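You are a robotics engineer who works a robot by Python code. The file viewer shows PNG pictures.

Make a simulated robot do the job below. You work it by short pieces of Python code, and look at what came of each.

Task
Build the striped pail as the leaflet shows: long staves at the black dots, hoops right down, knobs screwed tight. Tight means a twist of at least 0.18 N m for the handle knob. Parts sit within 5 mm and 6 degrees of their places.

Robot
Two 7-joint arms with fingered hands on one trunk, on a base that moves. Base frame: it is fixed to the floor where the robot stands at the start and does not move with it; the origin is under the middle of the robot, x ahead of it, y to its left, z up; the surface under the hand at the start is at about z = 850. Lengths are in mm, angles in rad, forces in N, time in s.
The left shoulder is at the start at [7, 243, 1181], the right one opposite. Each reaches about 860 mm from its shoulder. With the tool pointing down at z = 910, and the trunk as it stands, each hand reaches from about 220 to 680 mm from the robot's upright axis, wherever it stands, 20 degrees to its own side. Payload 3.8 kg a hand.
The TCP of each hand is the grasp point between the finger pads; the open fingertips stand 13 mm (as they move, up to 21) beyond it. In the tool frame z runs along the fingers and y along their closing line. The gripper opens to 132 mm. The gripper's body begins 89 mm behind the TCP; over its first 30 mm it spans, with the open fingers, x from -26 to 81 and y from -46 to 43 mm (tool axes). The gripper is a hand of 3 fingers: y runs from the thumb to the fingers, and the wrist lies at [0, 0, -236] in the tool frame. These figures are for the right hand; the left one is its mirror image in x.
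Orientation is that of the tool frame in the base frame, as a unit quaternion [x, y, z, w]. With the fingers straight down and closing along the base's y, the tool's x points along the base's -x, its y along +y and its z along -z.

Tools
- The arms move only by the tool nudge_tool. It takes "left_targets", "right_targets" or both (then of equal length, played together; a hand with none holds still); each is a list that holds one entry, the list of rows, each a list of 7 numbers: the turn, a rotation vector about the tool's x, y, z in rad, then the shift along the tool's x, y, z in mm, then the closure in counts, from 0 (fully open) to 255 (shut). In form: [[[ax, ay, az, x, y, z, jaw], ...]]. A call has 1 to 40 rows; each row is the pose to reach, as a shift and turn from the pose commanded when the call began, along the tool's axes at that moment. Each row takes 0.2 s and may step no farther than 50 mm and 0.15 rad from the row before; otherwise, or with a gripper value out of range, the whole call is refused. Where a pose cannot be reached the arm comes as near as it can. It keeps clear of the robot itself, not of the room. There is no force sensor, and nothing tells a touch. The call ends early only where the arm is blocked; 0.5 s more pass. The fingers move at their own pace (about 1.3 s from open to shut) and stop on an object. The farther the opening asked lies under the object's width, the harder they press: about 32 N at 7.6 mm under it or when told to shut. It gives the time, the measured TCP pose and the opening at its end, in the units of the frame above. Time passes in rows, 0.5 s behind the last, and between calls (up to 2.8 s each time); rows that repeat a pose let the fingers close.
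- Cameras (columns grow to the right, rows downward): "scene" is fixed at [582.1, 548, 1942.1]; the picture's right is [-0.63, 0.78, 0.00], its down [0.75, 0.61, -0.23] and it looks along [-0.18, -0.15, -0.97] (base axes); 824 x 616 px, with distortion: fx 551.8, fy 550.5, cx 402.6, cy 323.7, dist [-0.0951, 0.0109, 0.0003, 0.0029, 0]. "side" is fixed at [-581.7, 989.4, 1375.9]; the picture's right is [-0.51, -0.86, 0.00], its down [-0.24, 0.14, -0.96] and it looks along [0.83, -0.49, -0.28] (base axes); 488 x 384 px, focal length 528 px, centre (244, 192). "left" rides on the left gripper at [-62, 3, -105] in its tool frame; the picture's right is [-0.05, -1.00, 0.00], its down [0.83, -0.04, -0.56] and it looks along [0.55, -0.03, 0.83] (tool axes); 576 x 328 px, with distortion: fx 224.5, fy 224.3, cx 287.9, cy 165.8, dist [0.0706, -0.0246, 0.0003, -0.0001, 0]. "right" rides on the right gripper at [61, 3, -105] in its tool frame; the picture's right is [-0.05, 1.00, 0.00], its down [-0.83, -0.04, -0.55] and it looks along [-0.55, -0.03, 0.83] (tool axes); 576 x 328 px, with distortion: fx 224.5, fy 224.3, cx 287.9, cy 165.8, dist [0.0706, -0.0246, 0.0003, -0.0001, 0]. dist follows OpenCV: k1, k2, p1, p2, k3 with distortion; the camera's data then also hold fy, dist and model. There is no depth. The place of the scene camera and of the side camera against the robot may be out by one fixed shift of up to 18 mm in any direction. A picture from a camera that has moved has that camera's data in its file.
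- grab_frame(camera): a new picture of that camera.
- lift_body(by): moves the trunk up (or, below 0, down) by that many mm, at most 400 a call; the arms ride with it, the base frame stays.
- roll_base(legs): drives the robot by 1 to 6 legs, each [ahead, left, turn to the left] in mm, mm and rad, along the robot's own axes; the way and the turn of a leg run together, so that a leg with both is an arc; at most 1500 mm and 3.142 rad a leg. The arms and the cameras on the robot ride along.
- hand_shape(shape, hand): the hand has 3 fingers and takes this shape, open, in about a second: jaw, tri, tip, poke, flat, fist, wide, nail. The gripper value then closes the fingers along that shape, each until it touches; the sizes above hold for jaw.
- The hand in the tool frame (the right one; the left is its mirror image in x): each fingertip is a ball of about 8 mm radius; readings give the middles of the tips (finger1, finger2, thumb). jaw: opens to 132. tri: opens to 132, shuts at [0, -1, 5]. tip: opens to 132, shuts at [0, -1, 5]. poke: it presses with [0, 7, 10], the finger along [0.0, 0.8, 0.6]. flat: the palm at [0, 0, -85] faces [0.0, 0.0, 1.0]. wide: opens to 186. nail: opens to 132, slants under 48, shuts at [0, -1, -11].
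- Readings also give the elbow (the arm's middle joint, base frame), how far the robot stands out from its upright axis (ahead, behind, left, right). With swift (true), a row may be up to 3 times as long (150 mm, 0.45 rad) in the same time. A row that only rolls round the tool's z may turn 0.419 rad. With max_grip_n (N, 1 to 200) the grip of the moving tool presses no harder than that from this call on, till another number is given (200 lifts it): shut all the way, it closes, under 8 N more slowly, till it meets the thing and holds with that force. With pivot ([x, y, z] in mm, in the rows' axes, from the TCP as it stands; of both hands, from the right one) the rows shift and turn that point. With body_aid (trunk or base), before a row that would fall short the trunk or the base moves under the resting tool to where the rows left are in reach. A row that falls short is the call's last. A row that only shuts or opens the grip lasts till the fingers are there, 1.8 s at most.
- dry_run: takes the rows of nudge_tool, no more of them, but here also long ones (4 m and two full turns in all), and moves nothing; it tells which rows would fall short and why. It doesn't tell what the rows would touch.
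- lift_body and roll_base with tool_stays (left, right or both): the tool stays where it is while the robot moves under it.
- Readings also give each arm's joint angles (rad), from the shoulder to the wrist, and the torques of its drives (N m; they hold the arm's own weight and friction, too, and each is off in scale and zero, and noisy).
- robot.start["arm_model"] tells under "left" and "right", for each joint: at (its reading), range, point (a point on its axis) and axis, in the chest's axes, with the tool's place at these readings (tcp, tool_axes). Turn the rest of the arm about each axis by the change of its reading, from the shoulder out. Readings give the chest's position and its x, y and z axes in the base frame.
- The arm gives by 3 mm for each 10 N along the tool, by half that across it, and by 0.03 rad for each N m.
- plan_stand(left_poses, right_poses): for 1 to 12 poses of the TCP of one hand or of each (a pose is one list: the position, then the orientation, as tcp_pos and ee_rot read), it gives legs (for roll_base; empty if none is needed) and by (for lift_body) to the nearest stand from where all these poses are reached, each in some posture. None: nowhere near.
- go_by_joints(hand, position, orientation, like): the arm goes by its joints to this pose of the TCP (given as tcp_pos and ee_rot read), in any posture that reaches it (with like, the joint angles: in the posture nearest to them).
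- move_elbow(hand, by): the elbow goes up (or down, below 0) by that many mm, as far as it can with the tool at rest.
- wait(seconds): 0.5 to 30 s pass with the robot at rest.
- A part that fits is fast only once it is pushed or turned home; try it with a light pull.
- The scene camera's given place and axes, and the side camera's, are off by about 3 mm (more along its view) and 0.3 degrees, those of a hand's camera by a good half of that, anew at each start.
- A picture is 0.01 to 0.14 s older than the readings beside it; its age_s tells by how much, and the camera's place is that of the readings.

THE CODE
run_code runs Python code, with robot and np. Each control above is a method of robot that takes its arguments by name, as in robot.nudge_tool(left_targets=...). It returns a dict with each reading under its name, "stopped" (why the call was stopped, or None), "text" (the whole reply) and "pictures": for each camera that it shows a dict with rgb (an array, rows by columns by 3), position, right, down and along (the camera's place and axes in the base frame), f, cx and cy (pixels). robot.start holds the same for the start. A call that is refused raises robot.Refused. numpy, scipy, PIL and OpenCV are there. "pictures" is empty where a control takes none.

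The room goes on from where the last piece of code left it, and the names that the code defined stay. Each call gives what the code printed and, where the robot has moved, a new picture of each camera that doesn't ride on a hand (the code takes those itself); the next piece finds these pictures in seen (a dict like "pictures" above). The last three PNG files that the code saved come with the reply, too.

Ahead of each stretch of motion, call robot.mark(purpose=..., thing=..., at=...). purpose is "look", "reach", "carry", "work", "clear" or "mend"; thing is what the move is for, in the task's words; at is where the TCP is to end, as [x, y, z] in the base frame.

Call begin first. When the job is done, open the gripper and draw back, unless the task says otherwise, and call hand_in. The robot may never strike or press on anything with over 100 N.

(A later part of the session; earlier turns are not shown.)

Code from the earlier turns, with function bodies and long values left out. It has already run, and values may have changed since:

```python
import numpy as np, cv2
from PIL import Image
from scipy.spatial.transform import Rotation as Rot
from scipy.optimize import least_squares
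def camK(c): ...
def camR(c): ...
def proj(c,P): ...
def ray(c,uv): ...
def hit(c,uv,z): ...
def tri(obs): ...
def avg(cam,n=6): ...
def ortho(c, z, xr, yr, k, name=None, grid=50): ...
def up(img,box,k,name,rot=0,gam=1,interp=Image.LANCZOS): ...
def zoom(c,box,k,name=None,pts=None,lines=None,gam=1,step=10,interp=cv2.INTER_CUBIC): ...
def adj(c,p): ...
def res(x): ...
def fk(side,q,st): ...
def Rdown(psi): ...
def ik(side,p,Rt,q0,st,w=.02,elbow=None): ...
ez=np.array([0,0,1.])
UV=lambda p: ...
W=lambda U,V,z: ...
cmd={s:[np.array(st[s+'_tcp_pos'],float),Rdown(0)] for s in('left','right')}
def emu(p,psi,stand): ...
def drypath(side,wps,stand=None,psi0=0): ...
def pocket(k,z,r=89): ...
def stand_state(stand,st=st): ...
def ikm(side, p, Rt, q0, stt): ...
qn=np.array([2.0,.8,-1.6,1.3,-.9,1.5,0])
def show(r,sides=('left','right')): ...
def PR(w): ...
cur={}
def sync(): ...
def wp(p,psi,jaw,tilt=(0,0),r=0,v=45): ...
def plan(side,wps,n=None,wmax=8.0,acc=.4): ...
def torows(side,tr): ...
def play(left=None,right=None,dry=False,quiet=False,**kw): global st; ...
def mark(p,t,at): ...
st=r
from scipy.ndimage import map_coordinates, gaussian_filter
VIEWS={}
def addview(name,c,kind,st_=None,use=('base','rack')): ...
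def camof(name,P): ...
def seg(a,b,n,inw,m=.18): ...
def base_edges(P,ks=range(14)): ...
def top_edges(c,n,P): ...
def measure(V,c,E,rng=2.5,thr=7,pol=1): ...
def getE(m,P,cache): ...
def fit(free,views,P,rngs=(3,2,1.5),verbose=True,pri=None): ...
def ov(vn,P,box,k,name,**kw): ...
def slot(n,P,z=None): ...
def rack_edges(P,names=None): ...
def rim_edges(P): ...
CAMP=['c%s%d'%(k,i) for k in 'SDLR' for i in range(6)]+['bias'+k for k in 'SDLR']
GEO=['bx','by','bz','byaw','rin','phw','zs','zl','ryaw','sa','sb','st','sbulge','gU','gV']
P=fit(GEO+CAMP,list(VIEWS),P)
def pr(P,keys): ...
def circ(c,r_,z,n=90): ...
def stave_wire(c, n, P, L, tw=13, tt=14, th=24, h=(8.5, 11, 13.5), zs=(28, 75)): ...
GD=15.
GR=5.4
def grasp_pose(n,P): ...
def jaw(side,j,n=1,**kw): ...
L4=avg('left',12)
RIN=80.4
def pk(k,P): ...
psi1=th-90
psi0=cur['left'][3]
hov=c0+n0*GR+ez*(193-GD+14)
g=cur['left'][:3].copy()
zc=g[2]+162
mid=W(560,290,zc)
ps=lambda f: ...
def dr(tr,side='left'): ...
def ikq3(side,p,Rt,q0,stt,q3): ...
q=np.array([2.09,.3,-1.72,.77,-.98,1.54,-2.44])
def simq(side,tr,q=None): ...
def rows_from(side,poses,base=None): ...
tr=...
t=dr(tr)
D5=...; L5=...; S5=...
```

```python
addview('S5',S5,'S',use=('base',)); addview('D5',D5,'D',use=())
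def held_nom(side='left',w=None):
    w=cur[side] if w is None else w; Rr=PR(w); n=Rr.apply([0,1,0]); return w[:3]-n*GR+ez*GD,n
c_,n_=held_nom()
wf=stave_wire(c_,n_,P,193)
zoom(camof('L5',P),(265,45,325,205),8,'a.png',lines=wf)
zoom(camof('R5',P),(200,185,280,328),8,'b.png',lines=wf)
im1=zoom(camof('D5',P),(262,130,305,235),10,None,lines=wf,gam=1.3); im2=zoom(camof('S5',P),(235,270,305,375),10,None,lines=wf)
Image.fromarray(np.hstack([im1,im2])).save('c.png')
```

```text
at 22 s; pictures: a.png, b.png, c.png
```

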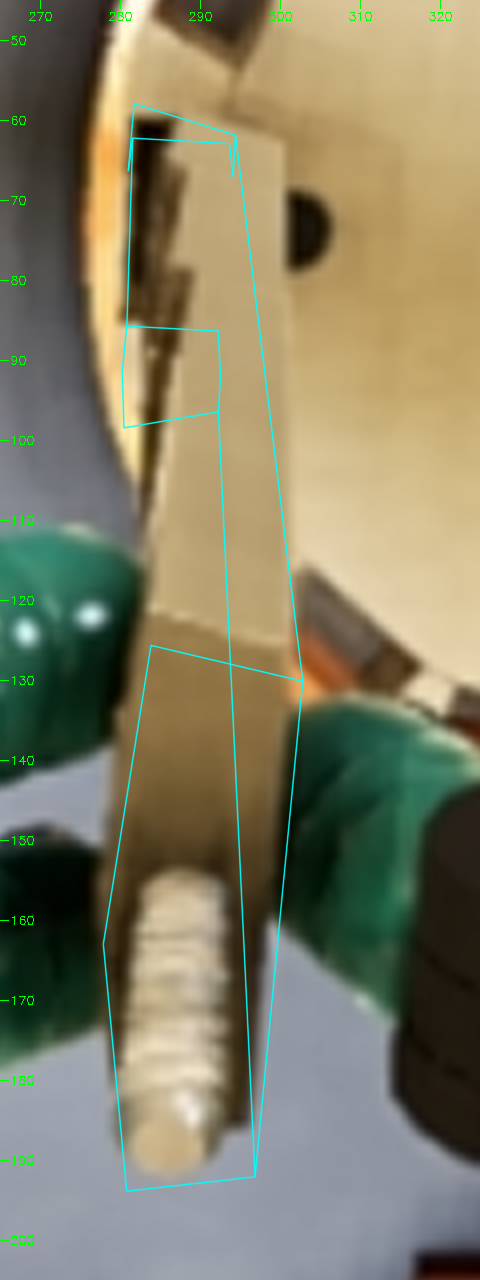

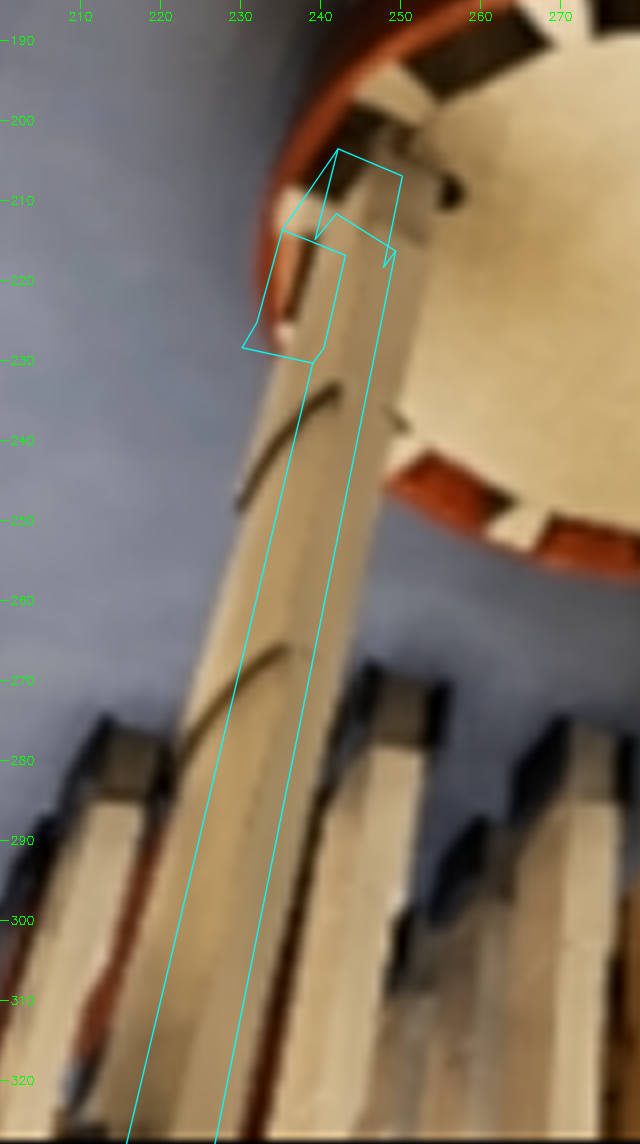

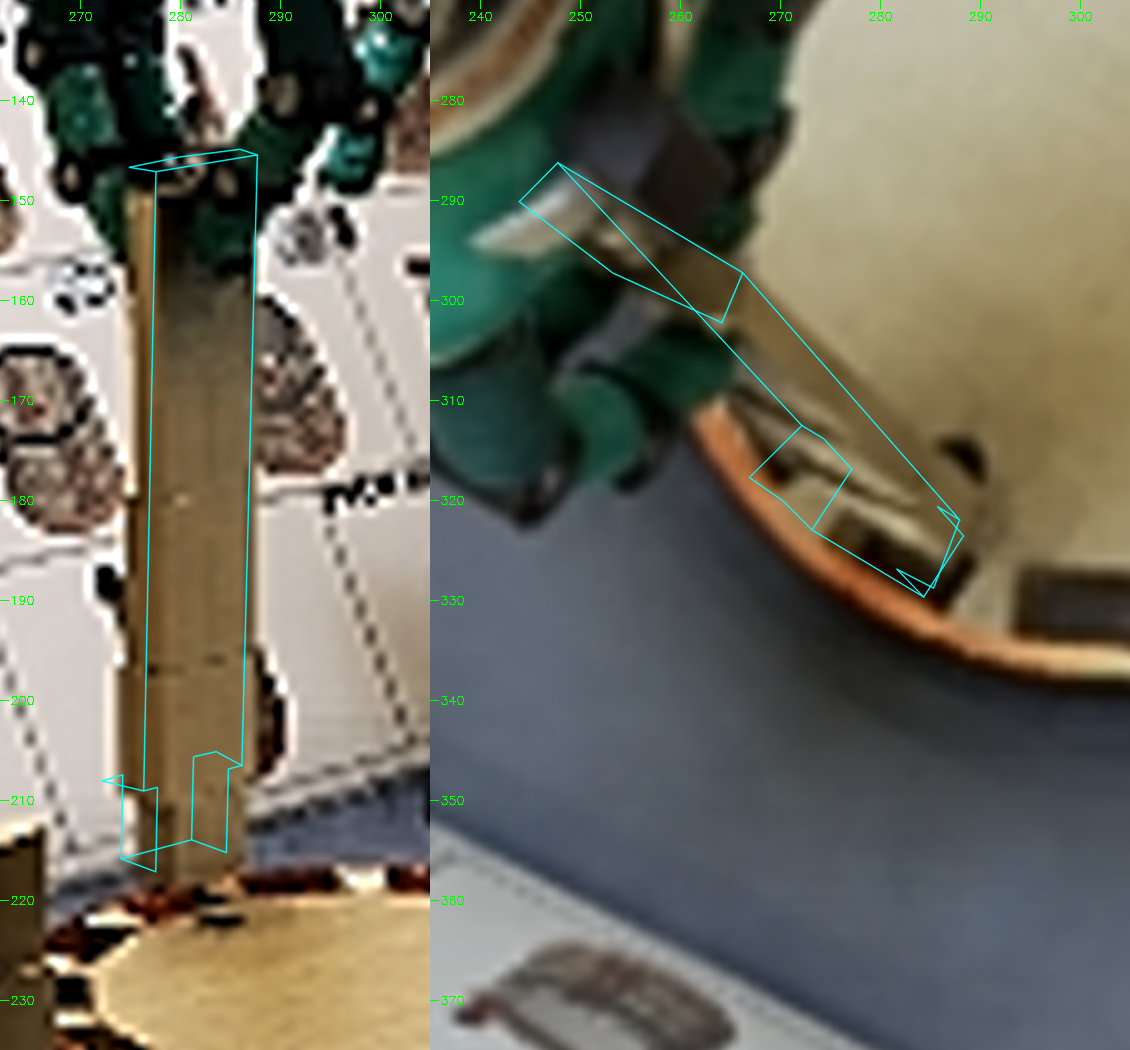

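```python
L6=avg('left',12)
d=np.abs(L6['rgb'].astype(int)-L5['rgb'].astype(int))[45:205,265:325]; print(d.mean(),d.max(),L6['position'],L5['position'])
im1=zoom(L5,(265,45,325,205),8,None); im2=zoom(L6,(265,45,325,205),8,None); im3=zoom(L4,(265,45,325,205),8,None)
Image.fromarray(np.hstack([im3,im1,im2])).save('a.png')
zoom(camof('R5',P),(215,190,275,280),14,'b.png',gam=1.3)
```

```text
1.9359375 5 [ 551.3  153.1 1190.3] [ 551.3  153.1 1190.3]
at 22 s; pictures: a.png, b.png
```

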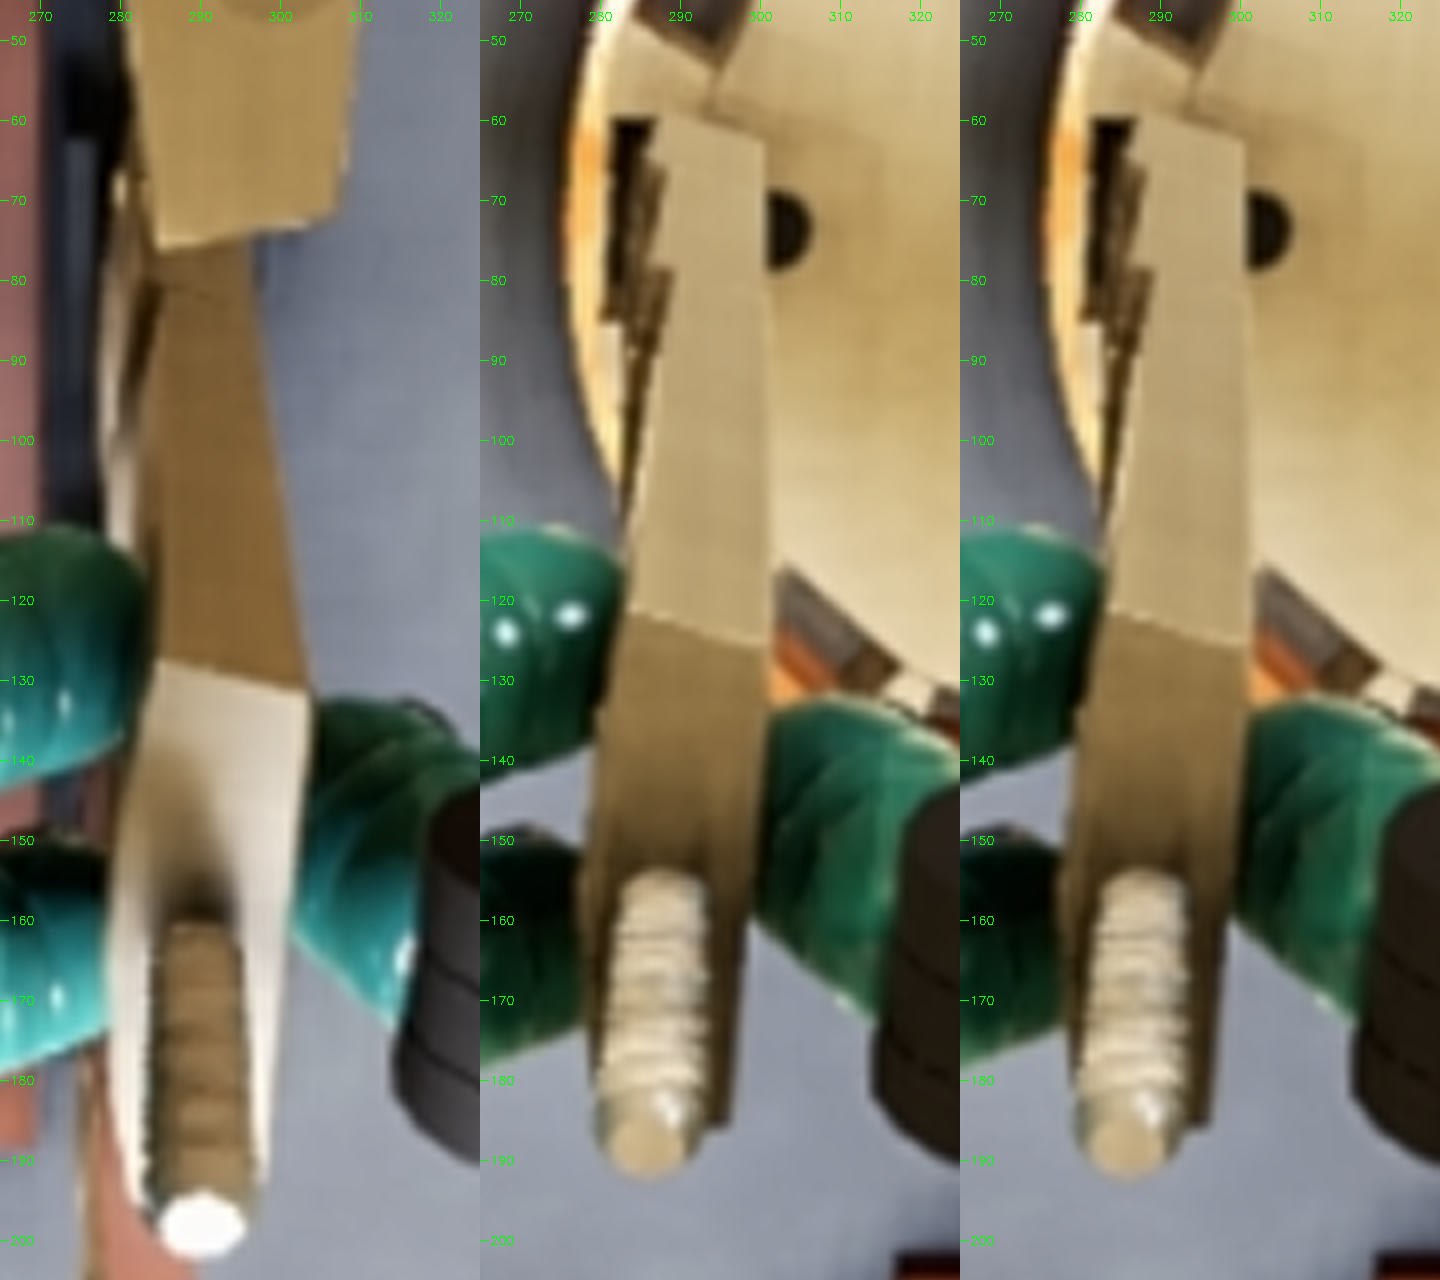

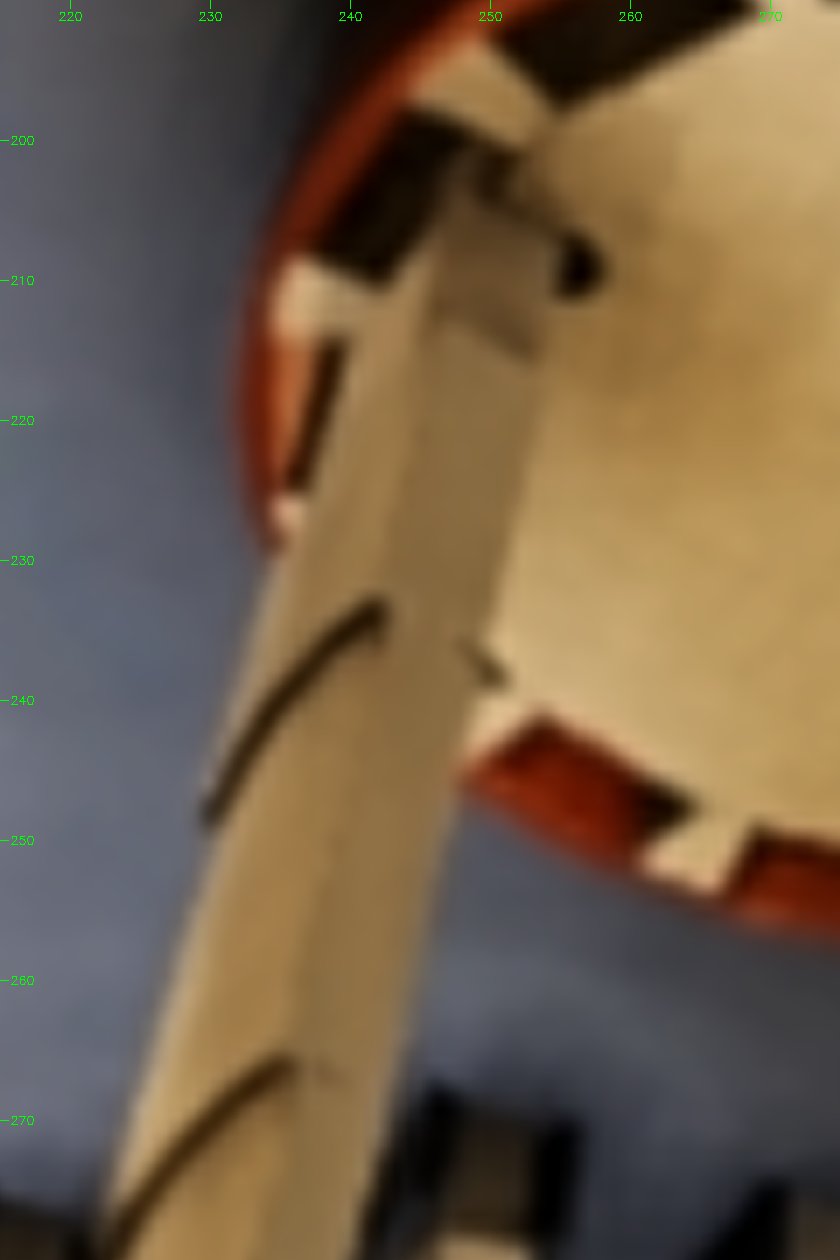

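```python
P.update(L=143.,th=25.,z1=32.,z2=81.,h0=8.5,h1=11.,h2=13.5,tw=13.7,tt=13.5,sa=17.85,tr0=0.)
def prisms(P,long):
    e=50 if long else 0; a=P['sa']; k=np.tan(np.pi/14); out=[]
    def poly(h,a_=a,kk=k,r0=0):
        b=a_+kk*h; Rr=np.hypot(RIN+h,b); ws=np.linspace(b,-b,7)
        return np.array([(r0,-a_),(r0,a_)]+[(np.sqrt(Rr**2-w*w)-RIN,w) for w in ws])
    out=[(poly(P['h0']),0,P['z1']+e),(poly(P['h1']),P['z1']+e,P['z2']+e),(poly(P['h2']),P['z2']+e,P['L']-P['th']+e),(poly(P['tt'],P['tw'],0,P['tr0']),P['L']-P['th']+e,P['L']+e)]
    return out   # local (r,w,depth)
def stave_local_edges(P,long,ledges=False):
    pr_=prisms(P,long); E=[]
    v3=lambda q,d:np.array([q[0],q[1],d]); Z=np.zeros(3)
    for i,(po,d0,d1) in enumerate(pr_):
        n=(14 if long else 8) if i==0 else (5 if i==3 else 8)
        for j in(0,1,2,8): E.append(seg(v3(po[j],d0),v3(po[j],d1),n,Z,.12))
        ds=([d0] if i==0 or (ledges and i<3) else [])+([d1] if i>=2 else [])
        for d in ds:
            for a_,b_ in((1,2),(8,0)): 
                if i==0 or d==d1: E.append(seg(v3(po[a_],d),v3(po[b_],d),4,Z,.22))
            if (i==0) or i==3: E.append(seg(v3(po[0],d),v3(po[1],d),6,Z,.15))
            for j in range(2,8): E.append(seg(v3(po[j],d),v3(po[j+1],d),1,Z,.5))
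    X,T,_=[np.concatenate(x) for x in zip(*E)]; return X,T
def frame(c,n,rv=(0,0,0)):
    t=np.array([-n[1],n[0],0]); M=np.c_[n,t,-ez]   # local->world (left handed is fine)
    return c,Rot.from_rotvec(rv).as_matrix()@M
def hidden(X,cam,solids):
    hid=np.zeros(len(X),bool)
    for (c,M),prs in solids:
        A=(X-c)@M; B=(cam-c)@M; D=B-A
        for po,d0,d1 in prs:
            e=np.roll(po,-1,0)-po; nn=np.c_[e[:,1],-e[:,0]]; nn/=np.linalg.norm(nn,axis=1,keepdims=True)
            if ((po.mean(0)-po[0])@nn[0])>0: nn=-nn
            N=np.r_[np.c_[nn,np.zeros(len(nn))],[[0,0,-1],[0,0,1]]]; off=np.r_[(nn*po).sum(1),-d0,d1]-.05
            num=off-A@N.T; den=D@N.T; t=num/np.where(np.abs(den)<1e-9,1e-9,den)
            t0=np.maximum(np.where(den<0,t,-1).max(1),0); t1=np.minimum(np.where(den>=0,t,2).min(1),1)
            hid|=(t1-t0)*np.linalg.norm(D,axis=1)>.3
    return hid
def measure_c(V,c,X,T,rng,thr=5):
    if 'rgbf' not in V: V['rgbf']=[gaussian_filter(V['c']['rgb'][...,i].astype(float),.5) for i in range(3)]
    uv=proj(c,X); tv=proj(c,X+T*.5)-uv; ln=np.linalg.norm(tv,axis=1,keepdims=True)+1e-9; tv/=ln; nv=np.c_[-tv[:,1],tv[:,0]]
    H,Wd=V['ch'].shape; ok=(uv[:,0]>4)&(uv[:,0]<Wd-5)&(uv[:,1]>4)&(uv[:,1]<H-5)
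    s=np.arange(-rng-.5,rng+.51,.1); Q=uv[:,None]+nv[:,None]*s[None,:,None]
    G=0
    for ch in V['rgbf']:
        I=sum(map_coordinates(ch,[Q[...,1]+d*tv[:,1:2],Q[...,0]+d*tv[:,0:1]],order=3,mode='nearest') for d in(-.7,0,.7))/3
        G=G+(I[:,10:]-I[:,:-10])**2
    G=np.sqrt(G/3); ss=s[5:-5]
    lm=np.zeros_like(G,bool); lm[:,1:-1]=(G[:,1:-1]>=G[:,2:])&(G[:,1:-1]>G[:,:-2])&(G[:,1:-1]>thr)
    sc=np.where(lm,np.sqrt(G)*np.exp(-(ss/rng)**2),0); j=sc.argmax(1); ok&=sc.max(1)>0
    ui=np.clip(uv.round().astype(int),0,[Wd-1,H-1]); ok&=V['mask2'][ui[:,1],ui[:,0]]==0
    return ok,uv+nv*ss[j][:,None],nv
def mk2(V):
    if 'mask2' not in V:
        rgb=V['c']['rgb'].astype(float); V['mask2']=cv2.dilate(((rgb[...,1]>rgb[...,0]*1.2+4)&(rgb[...,1]>rgb[...,2]*.85)).astype(np.uint8),np.ones((3,3)))
PLACED={}
def hframe(c,n,x):
    t=np.array([-n[1],n[0],0])
    # x: dr,dw,dz at top ; lean r (bottom outward, rad), lean w (bottom to +t), yaw
    return frame(c+n*x[0]+t*x[1]+ez*x[2],n,-t*x[3]+n*x[4]+ez*x[5])
def fit_stave(views,c,n,long,x0,P,shape=(),rngs=(2.5,1.5,1.2),sig=(1.5,1.5,4,.03,.02,.02),ledges=False,others=True,xp=None):
    x=np.r_[x0,[P[k] for k in shape]].astype(float); xp=np.array(x0 if xp is None else xp,float); s0=np.array([P[k] for k in shape])
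    cs={vn:camof(vn,P) for vn in views}
    def geo(x):
        Q=dict(P);Q.update(zip(shape,x[6:])); X,T=stave_local_edges(Q,long,ledges); cc,M=hframe(c,n,x); return cc+X@M.T,T@M.T,(cc,M),Q
    for rng in rngs:
        X,T,fr,Q=geo(x); sol=[(fr,prisms(Q,long))]+(list(PLACED.values()) if others else []); Ms=[]
        for vn in views:
            mk2(VIEWS[vn]); ok,q,nv=measure_c(VIEWS[vn],cs[vn],X,T,rng); ok&=~hidden(X,cs[vn]['position'],sol)
            if VIEWS[vn]['kind']!='L': ok&=X[:,2]<c[2]-35
            Ms.append((vn,ok,q[ok],nv[ok]))
        def f(x,split=False):
            X=geo(x)[0]; out=[((proj(cs[vn],X[ok])-q)*nv).sum(1)/{'L':.35,'R':.45,'S':.55,'D':.8}[VIEWS[vn]['kind']] for vn,ok,q,nv in Ms]
            if split: return out
            d=np.concatenate(out); return np.r_[np.sign(d)*np.sqrt(np.log1p(d*d)),(x[:6]-xp)/sig,(x[6:]-s0)/2]
        o=least_squares(f,x,x_scale=np.r_[1,1,1,.01,.01,.01,np.ones(len(shape))]); x=o.x
    X,T,fr,Q=geo(x); C=np.linalg.inv(o.jac.T@o.jac)
    return dict(x=x,fr=fr,Q=Q,X=X,Ms=Ms,sd=np.sqrt(np.diag(C)),cost=o.cost,res={m[0]:(int(m[1].sum()),round(float(np.median(np.abs(d))),2) if len(d) else None) for m,d in zip(Ms,f(x,True))},long=long)
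def show_fit(F,name,P,k0=6):
    ims=[]
    for vn,ok,q,nv in F['Ms']:
        c=camof(vn,P); uv=proj(c,F['X']); H,Wd=c['rgb'].shape[:2]
        x0,y0=np.maximum(uv.min(0)-14,0).astype(int); x1,y1=np.minimum(uv.max(0)+14,[Wd,H]).astype(int)
        if x1-x0<5 or y1-y0<5: continue
        k=min(900/(y1-y0),520/(x1-x0),11); im=zoom(c,(x0,y0,x1,y1),k,None,gam=.85)
        for p in uv[ok]: cv2.circle(im,(int((p[0]-x0)*k*16),int((p[1]-y0)*k*16)),24,(255,0,255),-1,cv2.LINE_AA,4)
        ims.append(np.pad(im,((0,905-im.shape[0]),(0,4),(0,0))))
    Image.fromarray(np.hstack(ims)).save(name)
P=fit(['bx','by','bz','byaw','rin','phw','zs','zl','ryaw','gU','gV']+CAMP,['S0','D0','R0','L0','R1','R2','L2','L3','L5','R5','S5'],P,rngs=(1.5,1.2)); pr(P,GEO+CAMP)
F=fit_stave(['L5','R5','S5','D5'],c_,n_,True,[-.5,0,-6,-.04,0,0],P,shape=('L','th','h0','h1','h2','tw','tt','z1','z2'),ledges=True)
print(F['x'],F['sd'],F['res']); show_fit(F,'a.png',P)
```

```text
S0 base 154 med|d| 0.08
S0 rack 218 med|d| 0.08
D0 rack 220 med|d| 0.15
R0 base 138 med|d| 0.06
L0 base 22 med|d| 0.08
L0 rack 85 med|d| 0.12
R1 base 154 med|d| 0.07
R1 rack 119 med|d| 0.14
R2 base 154 med|d| 0.06
L2 base 154 med|d| 0.1
L2 rack 201 med|d| 0.13
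L3 base 143 med|d| 0.13
L3 rack 100 med|d| 0.18
L5 base 100 med|d| 0.1
R5 base 135 med|d| 0.06
S5 base 90 med|d| 0.1
bx=454.46(0.27), by=200.45(0.24), bz=893.73(1.11), byaw=8.14(0.06), rin=79.41(0.07), phw=14.83(0.04), zs=1002.06(1.08), zl=1052.15(1.10), ryaw=12.45(0.06), sa=17.85(0.00), sb=19.64(0.00), st=8.51(0.00), sbulge=2.09(0.00), gU=427.41(0.26), gV=318.38(0.29), cS0=-0.90(1.28), cS1=-0.58(1.52), cS2=-9.83(1.32), cS3=0.0011(0.0014), cS4=-0.0039(0.0013), cS5=-0.0077(0.0011), cD0=-3.30(3.44), cD1=0.65(3.53), cD2=-5.23(3.27), cD3=-0.0008(0.0017), cD4=0.0017(0.0024), cD5=0.0022(0.0033), cL0=0.53(0.38), cL1=1.64(0.67), cL2=-0.93(0.91), cL3=-0.0017(0.0008), cL4=-0.0003(0.0009), cL5=-0.0007(0.0010), cR0=1.57(0.44), cR1=-0.33(0.69), cR2=1.38(0.92), cR3=-0.0001(0.0009), cR4=-0.0027(0.0010), cR5=0.0005(0.0010), biasS=0.12(0.02), biasD=0.17(0.04), biasL=0.23(0.02), biasR=0.26(0.02)
[ -0.46   -0.939  -3.89   -0.041   0.005   0.006 142.63   25.511   9.064  11.296  13.982  12.946  14.605  33.118  79.31 ] [0.087 0.302 0.731 0.001 0.002 0.002 0.918 0.701 0.085 0.098 0.125 0.456 0.244 0.85  0.989] {'L5': (85, 0.38), 'R5': (105, 0.38), 'S5': (82, 0.31), 'D5': (106, 0.27)}
at 22 s; pictures: a.png
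```

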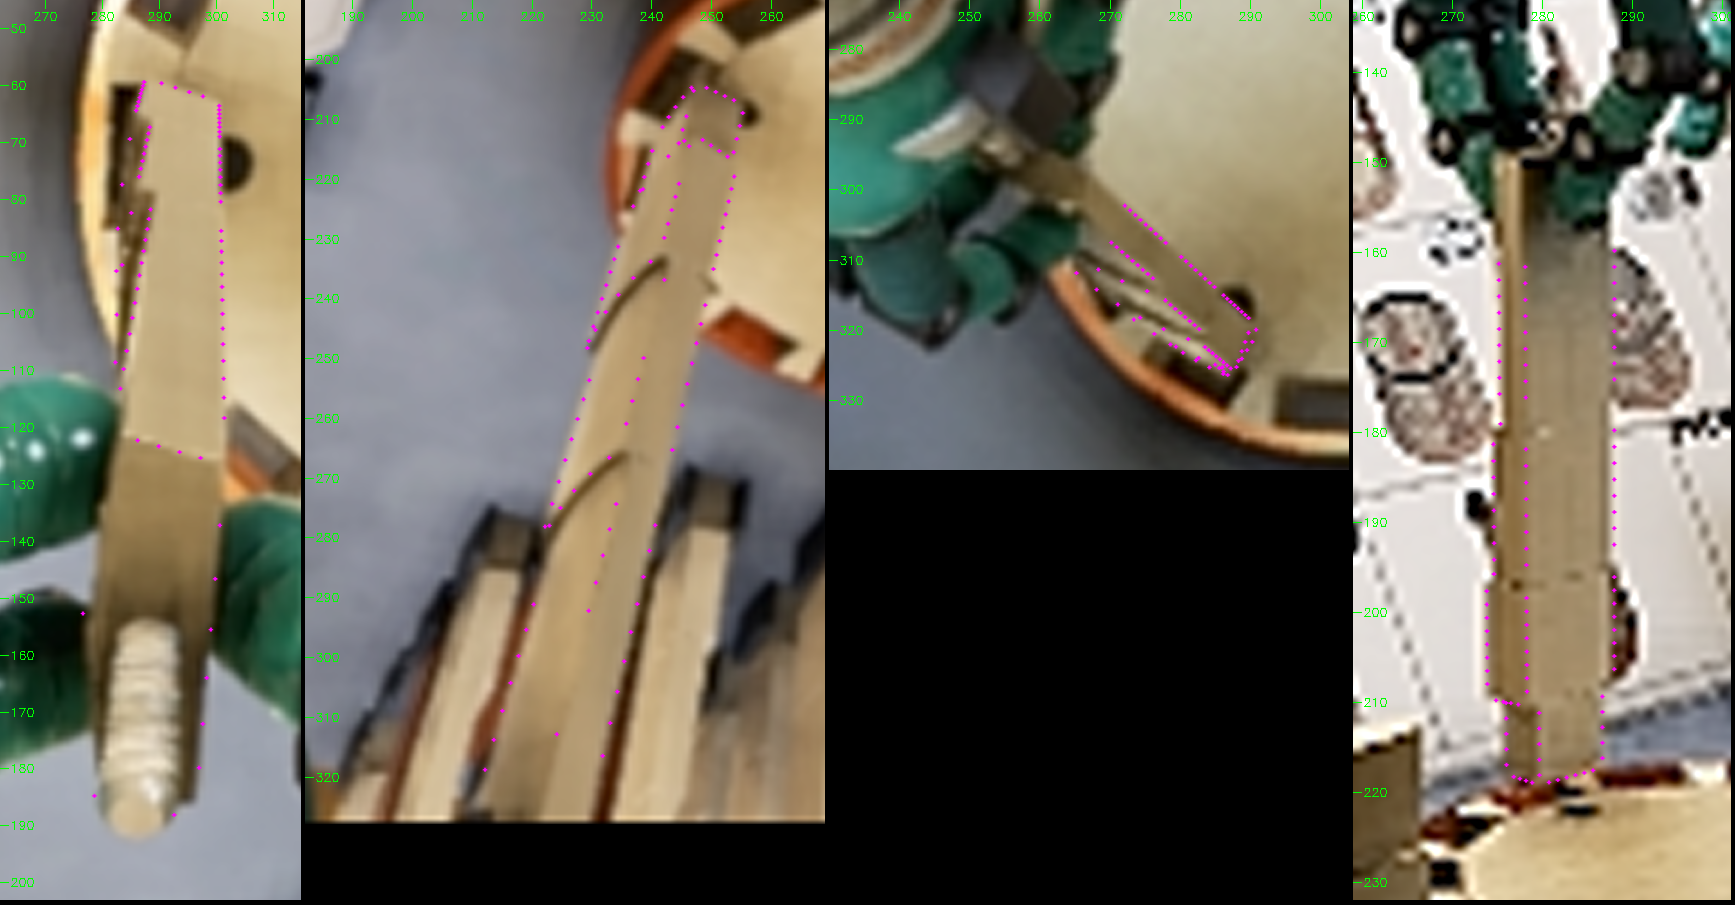

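```python
def polar(vn,P,z,rr=(70,110),k=8,n=1400):
    a=np.radians(P['byaw']+np.linspace(-180/14,360-180/14,n)); r_=np.arange(rr[1],rr[0],-1/k)
    X=np.stack([P['bx']+r_[:,None]*np.cos(a),P['by']+r_[:,None]*np.sin(a),np.full((len(r_),n),z)],-1)
    c=camof(vn,P); uv=proj(c,X).astype(np.float32); im=cv2.remap(c['rgb'],uv[...,0],uv[...,1],cv2.INTER_CUBIC)
    for q in range(rr[0],rr[1],5):
        y=int((rr[1]-q)*k); im[y:y+1,::6]=(0,255,255); cv2.putText(im,str(q),(0,y),0,.4,(0,255,0),1)
    return im
Image.fromarray(np.vstack([polar(vn,P,P['bz'],(75,106),10) for vn in('R0','R1','L5','S0')])).save('a.png')
for vn in('R0','R1','L5','S0','R2'):
    V=VIEWS[vn]; c=camof(vn,P); X,T,B=rim_edges(P); ok,q,nv,gg=measure(V,c,(X,T,B),1.5,thr=25)
    H=hit(c,q+nv*P['bias'+V['kind']],P['bz']); rr=np.hypot(H[:,0]-P['bx'],H[:,1]-P['by']); rr[~ok]=np.nan
    print(vn,'in',np.nanmedian(rr[:42]).round(2),rr[:42].reshape(14,3)[:,1].round(1),'out',np.nanmedian(rr[42:]).round(2))
```

```text
R0 in 95.07 [95.4 94.8 94.5 94.8 94.8  nan  nan  nan 94.9 94.7 95.  95.1 95.1 94.9] out 100.06
R1 in 95.25 [94.6 94.8 94.7 95.3 95.3 95.  95.   nan 94.8 94.9 95.  95.1 94.6 95. ] out 99.92
L5 in 95.09 [94.3  nan  nan  nan  nan  nan 94.8 94.8  nan  nan  nan  nan  nan 95.1] out 100.13
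S0 in 95.14 [95.  95.  94.9 94.9 94.8 95.3 95.1 94.9 94.  94.5 94.9 95.1 94.9 95. ] out 100.15
R2 in 94.85 [94.9  nan  nan  nan  nan 93.4  nan  nan  nan 95.1 94.9 94.8 94.6 94.5] out 99.72
at 22 s; pictures: a.png
```

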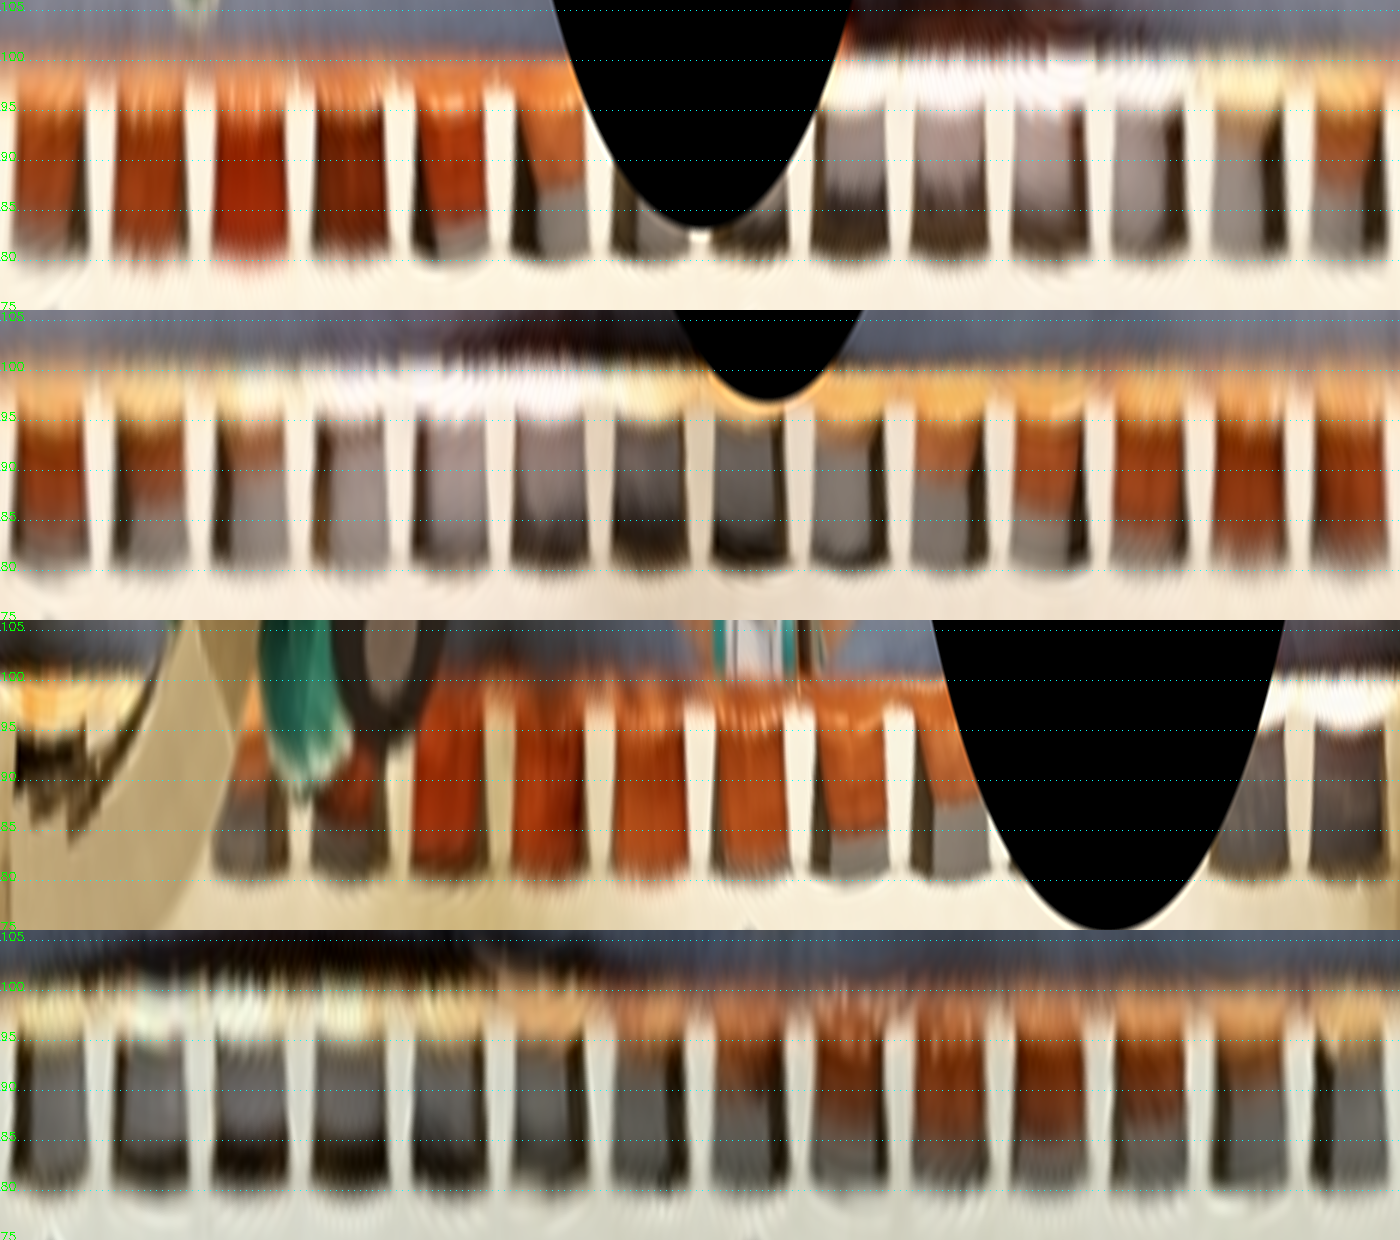

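```python
RIN=80.2
P.update(L=142.6,th=25.3,z1=33.,z2=79.5,h0=8.8,h1=11.3,h2=13.9,tw=13.2,tt=14.2)
def prisms(P,long):
    e=50 if long else 0; a=P['sa']; k=np.tan(np.pi/14)
    def poly(h):
        b=a+k*h; Rr=np.hypot(RIN+h,b); ws=np.linspace(b,-b,7)
        return np.array([(0,-a),(0,a)]+[(np.sqrt(Rr**2-w*w)-RIN,w) for w in ws])
    ten=np.array([(0,-P['tw']),(0,P['tw'])]+[(P['tt']+.02*(1-(w/P['tw'])**2),w) for w in np.linspace(P['tw'],-P['tw'],7)])
    return [(poly(P['h0']),0,P['z1']+e),(poly(P['h1']),P['z1']+e,P['z2']+e),(poly(P['h2']),P['z2']+e,P['L']-P['th']+e),(ten,P['L']-P['th']+e,P['L']+e)]
def foot(F,k,P):
    cc,M=F['fr']; Lg=P['L']+(50 if F['long'] else 0); c0,n0,_=pk(k,P); t0=np.array([-n0[1],n0[0],0])
    b=cc+M@np.array([0,0,Lg])-c0
    return np.round([b@n0,b@t0,b[2],np.degrees(M[:,2]@n0),np.degrees(M[:,2]@t0),np.degrees(M[:,0]@t0)],2)
def w_from(p,Rr,psi_near,j):
    zt=Rr.apply([0,0,1]); ax=np.cross([0,0,-1],zt); s=np.linalg.norm(ax); rv=ax/s*np.arcsin(min(s,1)) if s>1e-9 else np.zeros(3)
    R2_=Rot.from_rotvec(rv).inv()*Rr; y=R2_.apply([0,1,0]); psi=np.degrees(np.arctan2(y[1],y[0]))-90; psi+=360*np.round((psi_near-psi)/360)
    return np.r_[p,psi,np.degrees(rv[:2]),j]
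def corrected(F,k,gap,P,side='left'):
    cc,M=F['fr']; Lg=P['L']+(50 if F['long'] else 0); c0,n0,_=pk(k,P); cd,Md=frame(c0+ez*(Lg+gap),n0)
    T=Rot.from_matrix(Md@M.T); w=cur[side]
    return w_from(cd+T.apply(w[:3]-cc),T*PR(w),w[3],w[6])
def WP(w,r=0,v=45,dz=0,j=None):
    w=w.copy(); w[2]+=dz
    if j is not None: w[6]=j
    return dict(w=w,r=r,v=v)
F=fit_stave(['L5','R5','S5','D5'],c_,n_,True,F['x'][:6],P); print(F['x'],foot(F,0,P))
w=corrected(F,0,3,P); print(w-cur['left'])
r=play(left=plan('left',[WP(w,v=10)]))
NV=[5]
def snap(use=('base',),cams='LRSD',n=6):
    NV[0]+=1; out=[]
    for kd in cams:
        c=avg({'L':'left','R':'right','S':'scene','D':'side'}[kd],n if kd in 'LR' else 1)
        nm='%s%d'%(kd,NV[0]); addview(nm,c,kd,st,use=use if kd!='D' else ()); out.append(nm)
    return out
def reg(vs,P):
    # register the hand views on the base
    return fit([],[x for x in vs if x[0] in 'LR'],P,rngs=(2,1.2),verbose=False)
vs=snap(); P=reg(vs,P)
c0,n0,_=pk(0,P)
F=fit_stave(vs,c0+ez*(P['L']+50+3),n0,True,np.zeros(6),P); print(F['x'],F['res'],foot(F,0,P)); show_fit(F,'a.png',P)
```

```text
[-0.426 -1.037 -3.522 -0.04   0.006  0.004] [-8.22 -0.08 10.8  -2.3   0.32  0.25]
[ 0.796  1.184 -7.41  -0.246  0.001 -2.32   0.   ]
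3 rows
t 23.1 stopped None base [8.5, 109.7, 0.262] chest [-10.5, 106.3, 1184.7]
left UV [ 572.1   92.  1076.8] err [-1.7  1.  -1.3] rot [0.31 0.07 0.2 ] open 9.4 elbow [ 351.6  304.4 1296.9] q [1.995, 0.351, -1.499, 0.876, -1.225, 1.567, -2.344]
[ 0.746  0.671  0.175 -0.001  0.011  0.002] {'L6': (72, 0.72), 'R6': (86, 0.51), 'S6': (82, 0.32), 'D6': (100, 0.28)} [ 0.58  2.86  3.19 -0.05  0.65  0.09]
at 23 s; pictures: scene, side, a.png
```

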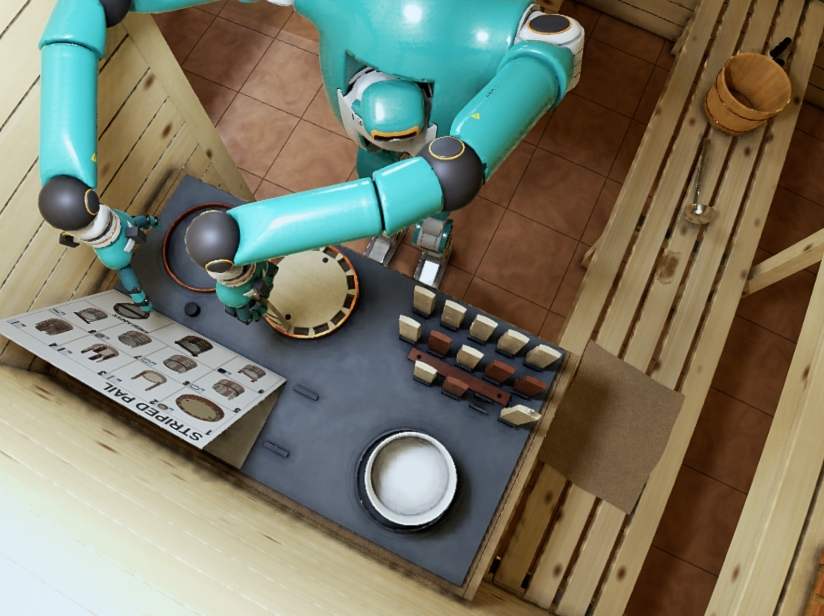

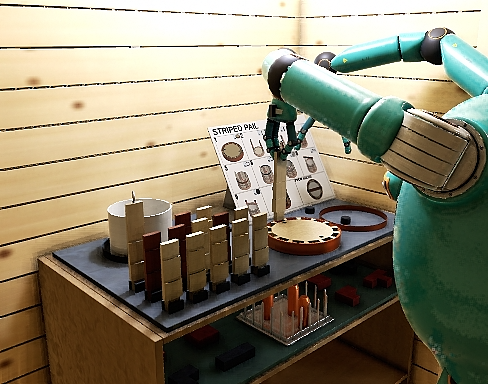

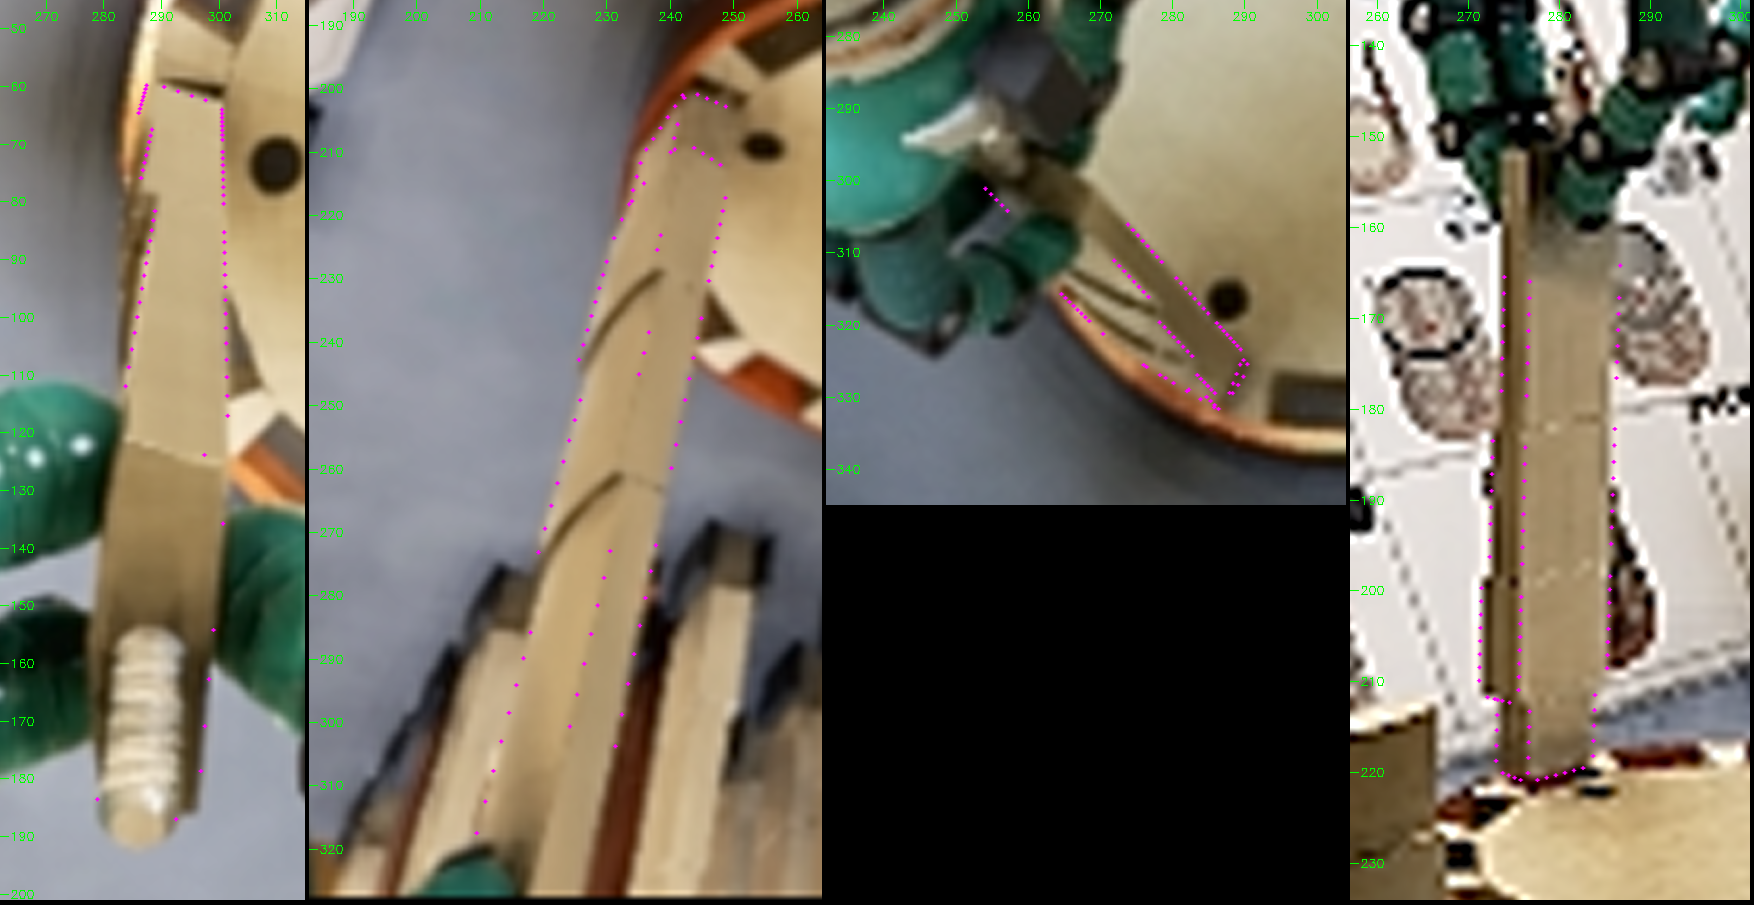

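```python
r=robot.wait(seconds=1.0); st=r; show(r,('left',)); print(r['left_joint torques'])
vs7=snap(); P=reg(vs7,P)
F=fit_stave(vs7,c0+ez*(P['L']+50+3),n0,True,F['x'][:6],P); print(F['x'],F['res'],foot(F,0,P))
for vn in ('L5','L6','L7'):
    c=camof(vn,P); print(vn,c['position'],camR(c)[2])
```

```text
t 24.1 stopped None base [8.5, 109.7, 0.262] chest [-10.5, 106.3, 1184.7]
left UV [ 572.3   91.7 1076.6] err [-1.4  0.7 -1.5] rot [0.23 0.14 0.2 ] open 9.4 elbow [ 353.3  302.7 1292.1] q [1.995, 0.347, -1.497, 0.871, -1.225, 1.569, -2.346]
[17.76, 6.64, 3.95, -2.38, -0.11, -0.14, -0.08]
[ 0.964  1.213  0.111 -0.002  0.006 -0.   ] {'L7': (75, 0.55), 'R7': (89, 0.42), 'S7': (80, 0.33), 'D7': (101, 0.25)} [ 0.62  2.4   3.11 -0.1   0.35 -0.03]
L5 [ 550.078  152.897 1191.658] [-0.106  0.546 -0.831]
L6 [ 547.098  154.866 1185.094] [-0.072  0.55  -0.832]
L7 [ 547.44   154.772 1184.829] [-0.073  0.55  -0.832]
at 24 s; pictures: scene, side
```

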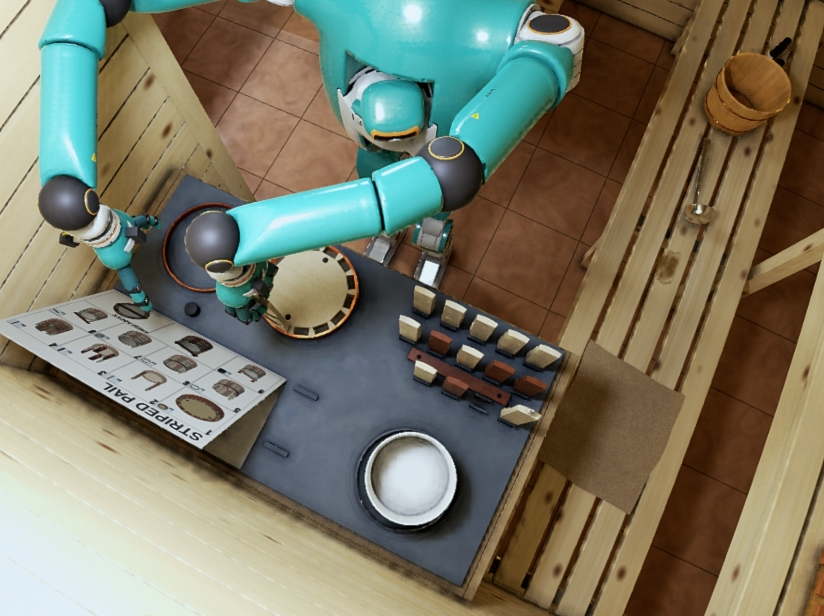

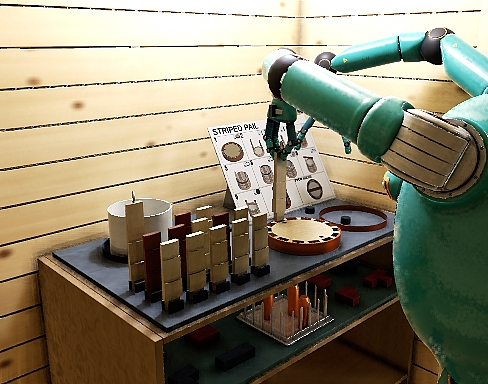

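```python
for vs_,cc,x0 in((['L5','R5','S5','D5'],c_,[-.4,-1,0,-.04,.005,0]),(vs7,c0+ez*(P['L']+50+3),[.9,1.2,0,0,.005,0])):
  for dz in ((-3,-5,-7) if vs_[0]=='L5' else (0,-2,-4)):
    x0[2]=dz; Q=dict(P); Q['L']=142.6+(dz-(-3 if vs_[0]=='L5' else 0))
    F_=fit_stave(vs_,cc,n0,True,x0,Q,shape=('L','th','sa','h0','tw','tt'),rngs=(1.5,1.2,1.2)); print(F_['x'],round(F_['cost'],1),F_['res'],foot(F_,0,F_['Q']))
show_fit(F_,'a.png',P)
# mat level from corners
print(tri([(camof('R0',P),np.array([134,54.5])),(camof('R2',P),np.array([531,34.])),(camof('S0',P),np.array([185.5,174.5])),(camof('D0',P),np.array([416,219.7]))]))
print(tri([(camof('L0',P),np.array([125.8,88.3])),(camof('S0',P),np.array([564,351.])),(camof('D0',P),np.array([166.5,327.]))]))
```

```text
[ -0.389  -1.171  -2.988  -0.041   0.007   0.005 143.033  25.403  17.976   9.037  12.899  14.928] 42.2 {'L5': (76, 0.33), 'R5': (97, 0.42), 'S5': (74, 0.35), 'D5': (103, 0.25)} [-8.35 -0.03 10.91 -2.34  0.37  0.28]
[ -0.523  -0.727  -4.731  -0.04    0.003   0.005 141.286  25.122  17.727   9.108  12.911  14.942] 42.8 {'L5': (76, 0.33), 'R5': (94, 0.44), 'S5': (76, 0.2), 'D5': (102, 0.37)} [-8.32 -0.34 10.91 -2.31  0.15  0.3 ]
[ -0.63   -0.883  -6.725  -0.04    0.004   0.004 139.189  25.072  17.735   9.143  12.94   14.891] 45.5 {'L5': (75, 0.34), 'R5': (96, 0.44), 'S5': (74, 0.35), 'D5': (106, 0.37)} [-8.29 -0.26 11.01 -2.3   0.22  0.21]
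[  0.953   1.174   0.71   -0.002   0.007  -0.003 142.978  25.535  18.028   9.212  14.005  14.311] 46.5 {'L7': (72, 0.43), 'R7': (87, 0.31), 'S7': (79, 0.35), 'D7': (100, 0.22)} [ 0.61  2.53  3.34 -0.1   0.4  -0.19]
[  0.833   1.408  -2.673  -0.001   0.005  -0.004 139.528  25.31   17.798   9.293  14.035  14.261] 47.5 {'L7': (73, 0.51), 'R7': (89, 0.24), 'S7': (83, 0.38), 'D7': (104, 0.16)} [ 0.67  2.33  3.4  -0.05  0.28 -0.2 ]
[  0.827   1.196  -3.921  -0.001   0.007  -0.003 138.304  25.286  17.834   9.278  14.089  14.245] 49.5 {'L7': (74, 0.54), 'R7': (89, 0.25), 'S7': (83, 0.35), 'D7': (104, 0.24)} [ 0.67  2.44  3.38 -0.05  0.38 -0.16]
(array([ 421.767, -192.721,  859.375]), [array([-0.81,  0.9 ]), array([0.12, 0.69]), array([0.41, 0.14]), array([-0.06,  0.28])])
(array([230.072, 673.781, 861.583]), [array([ 0.35, -0.04]), array([0.22, 0.05]), array([-0.06, -0.12])])
at 24 s; pictures: a.png
```

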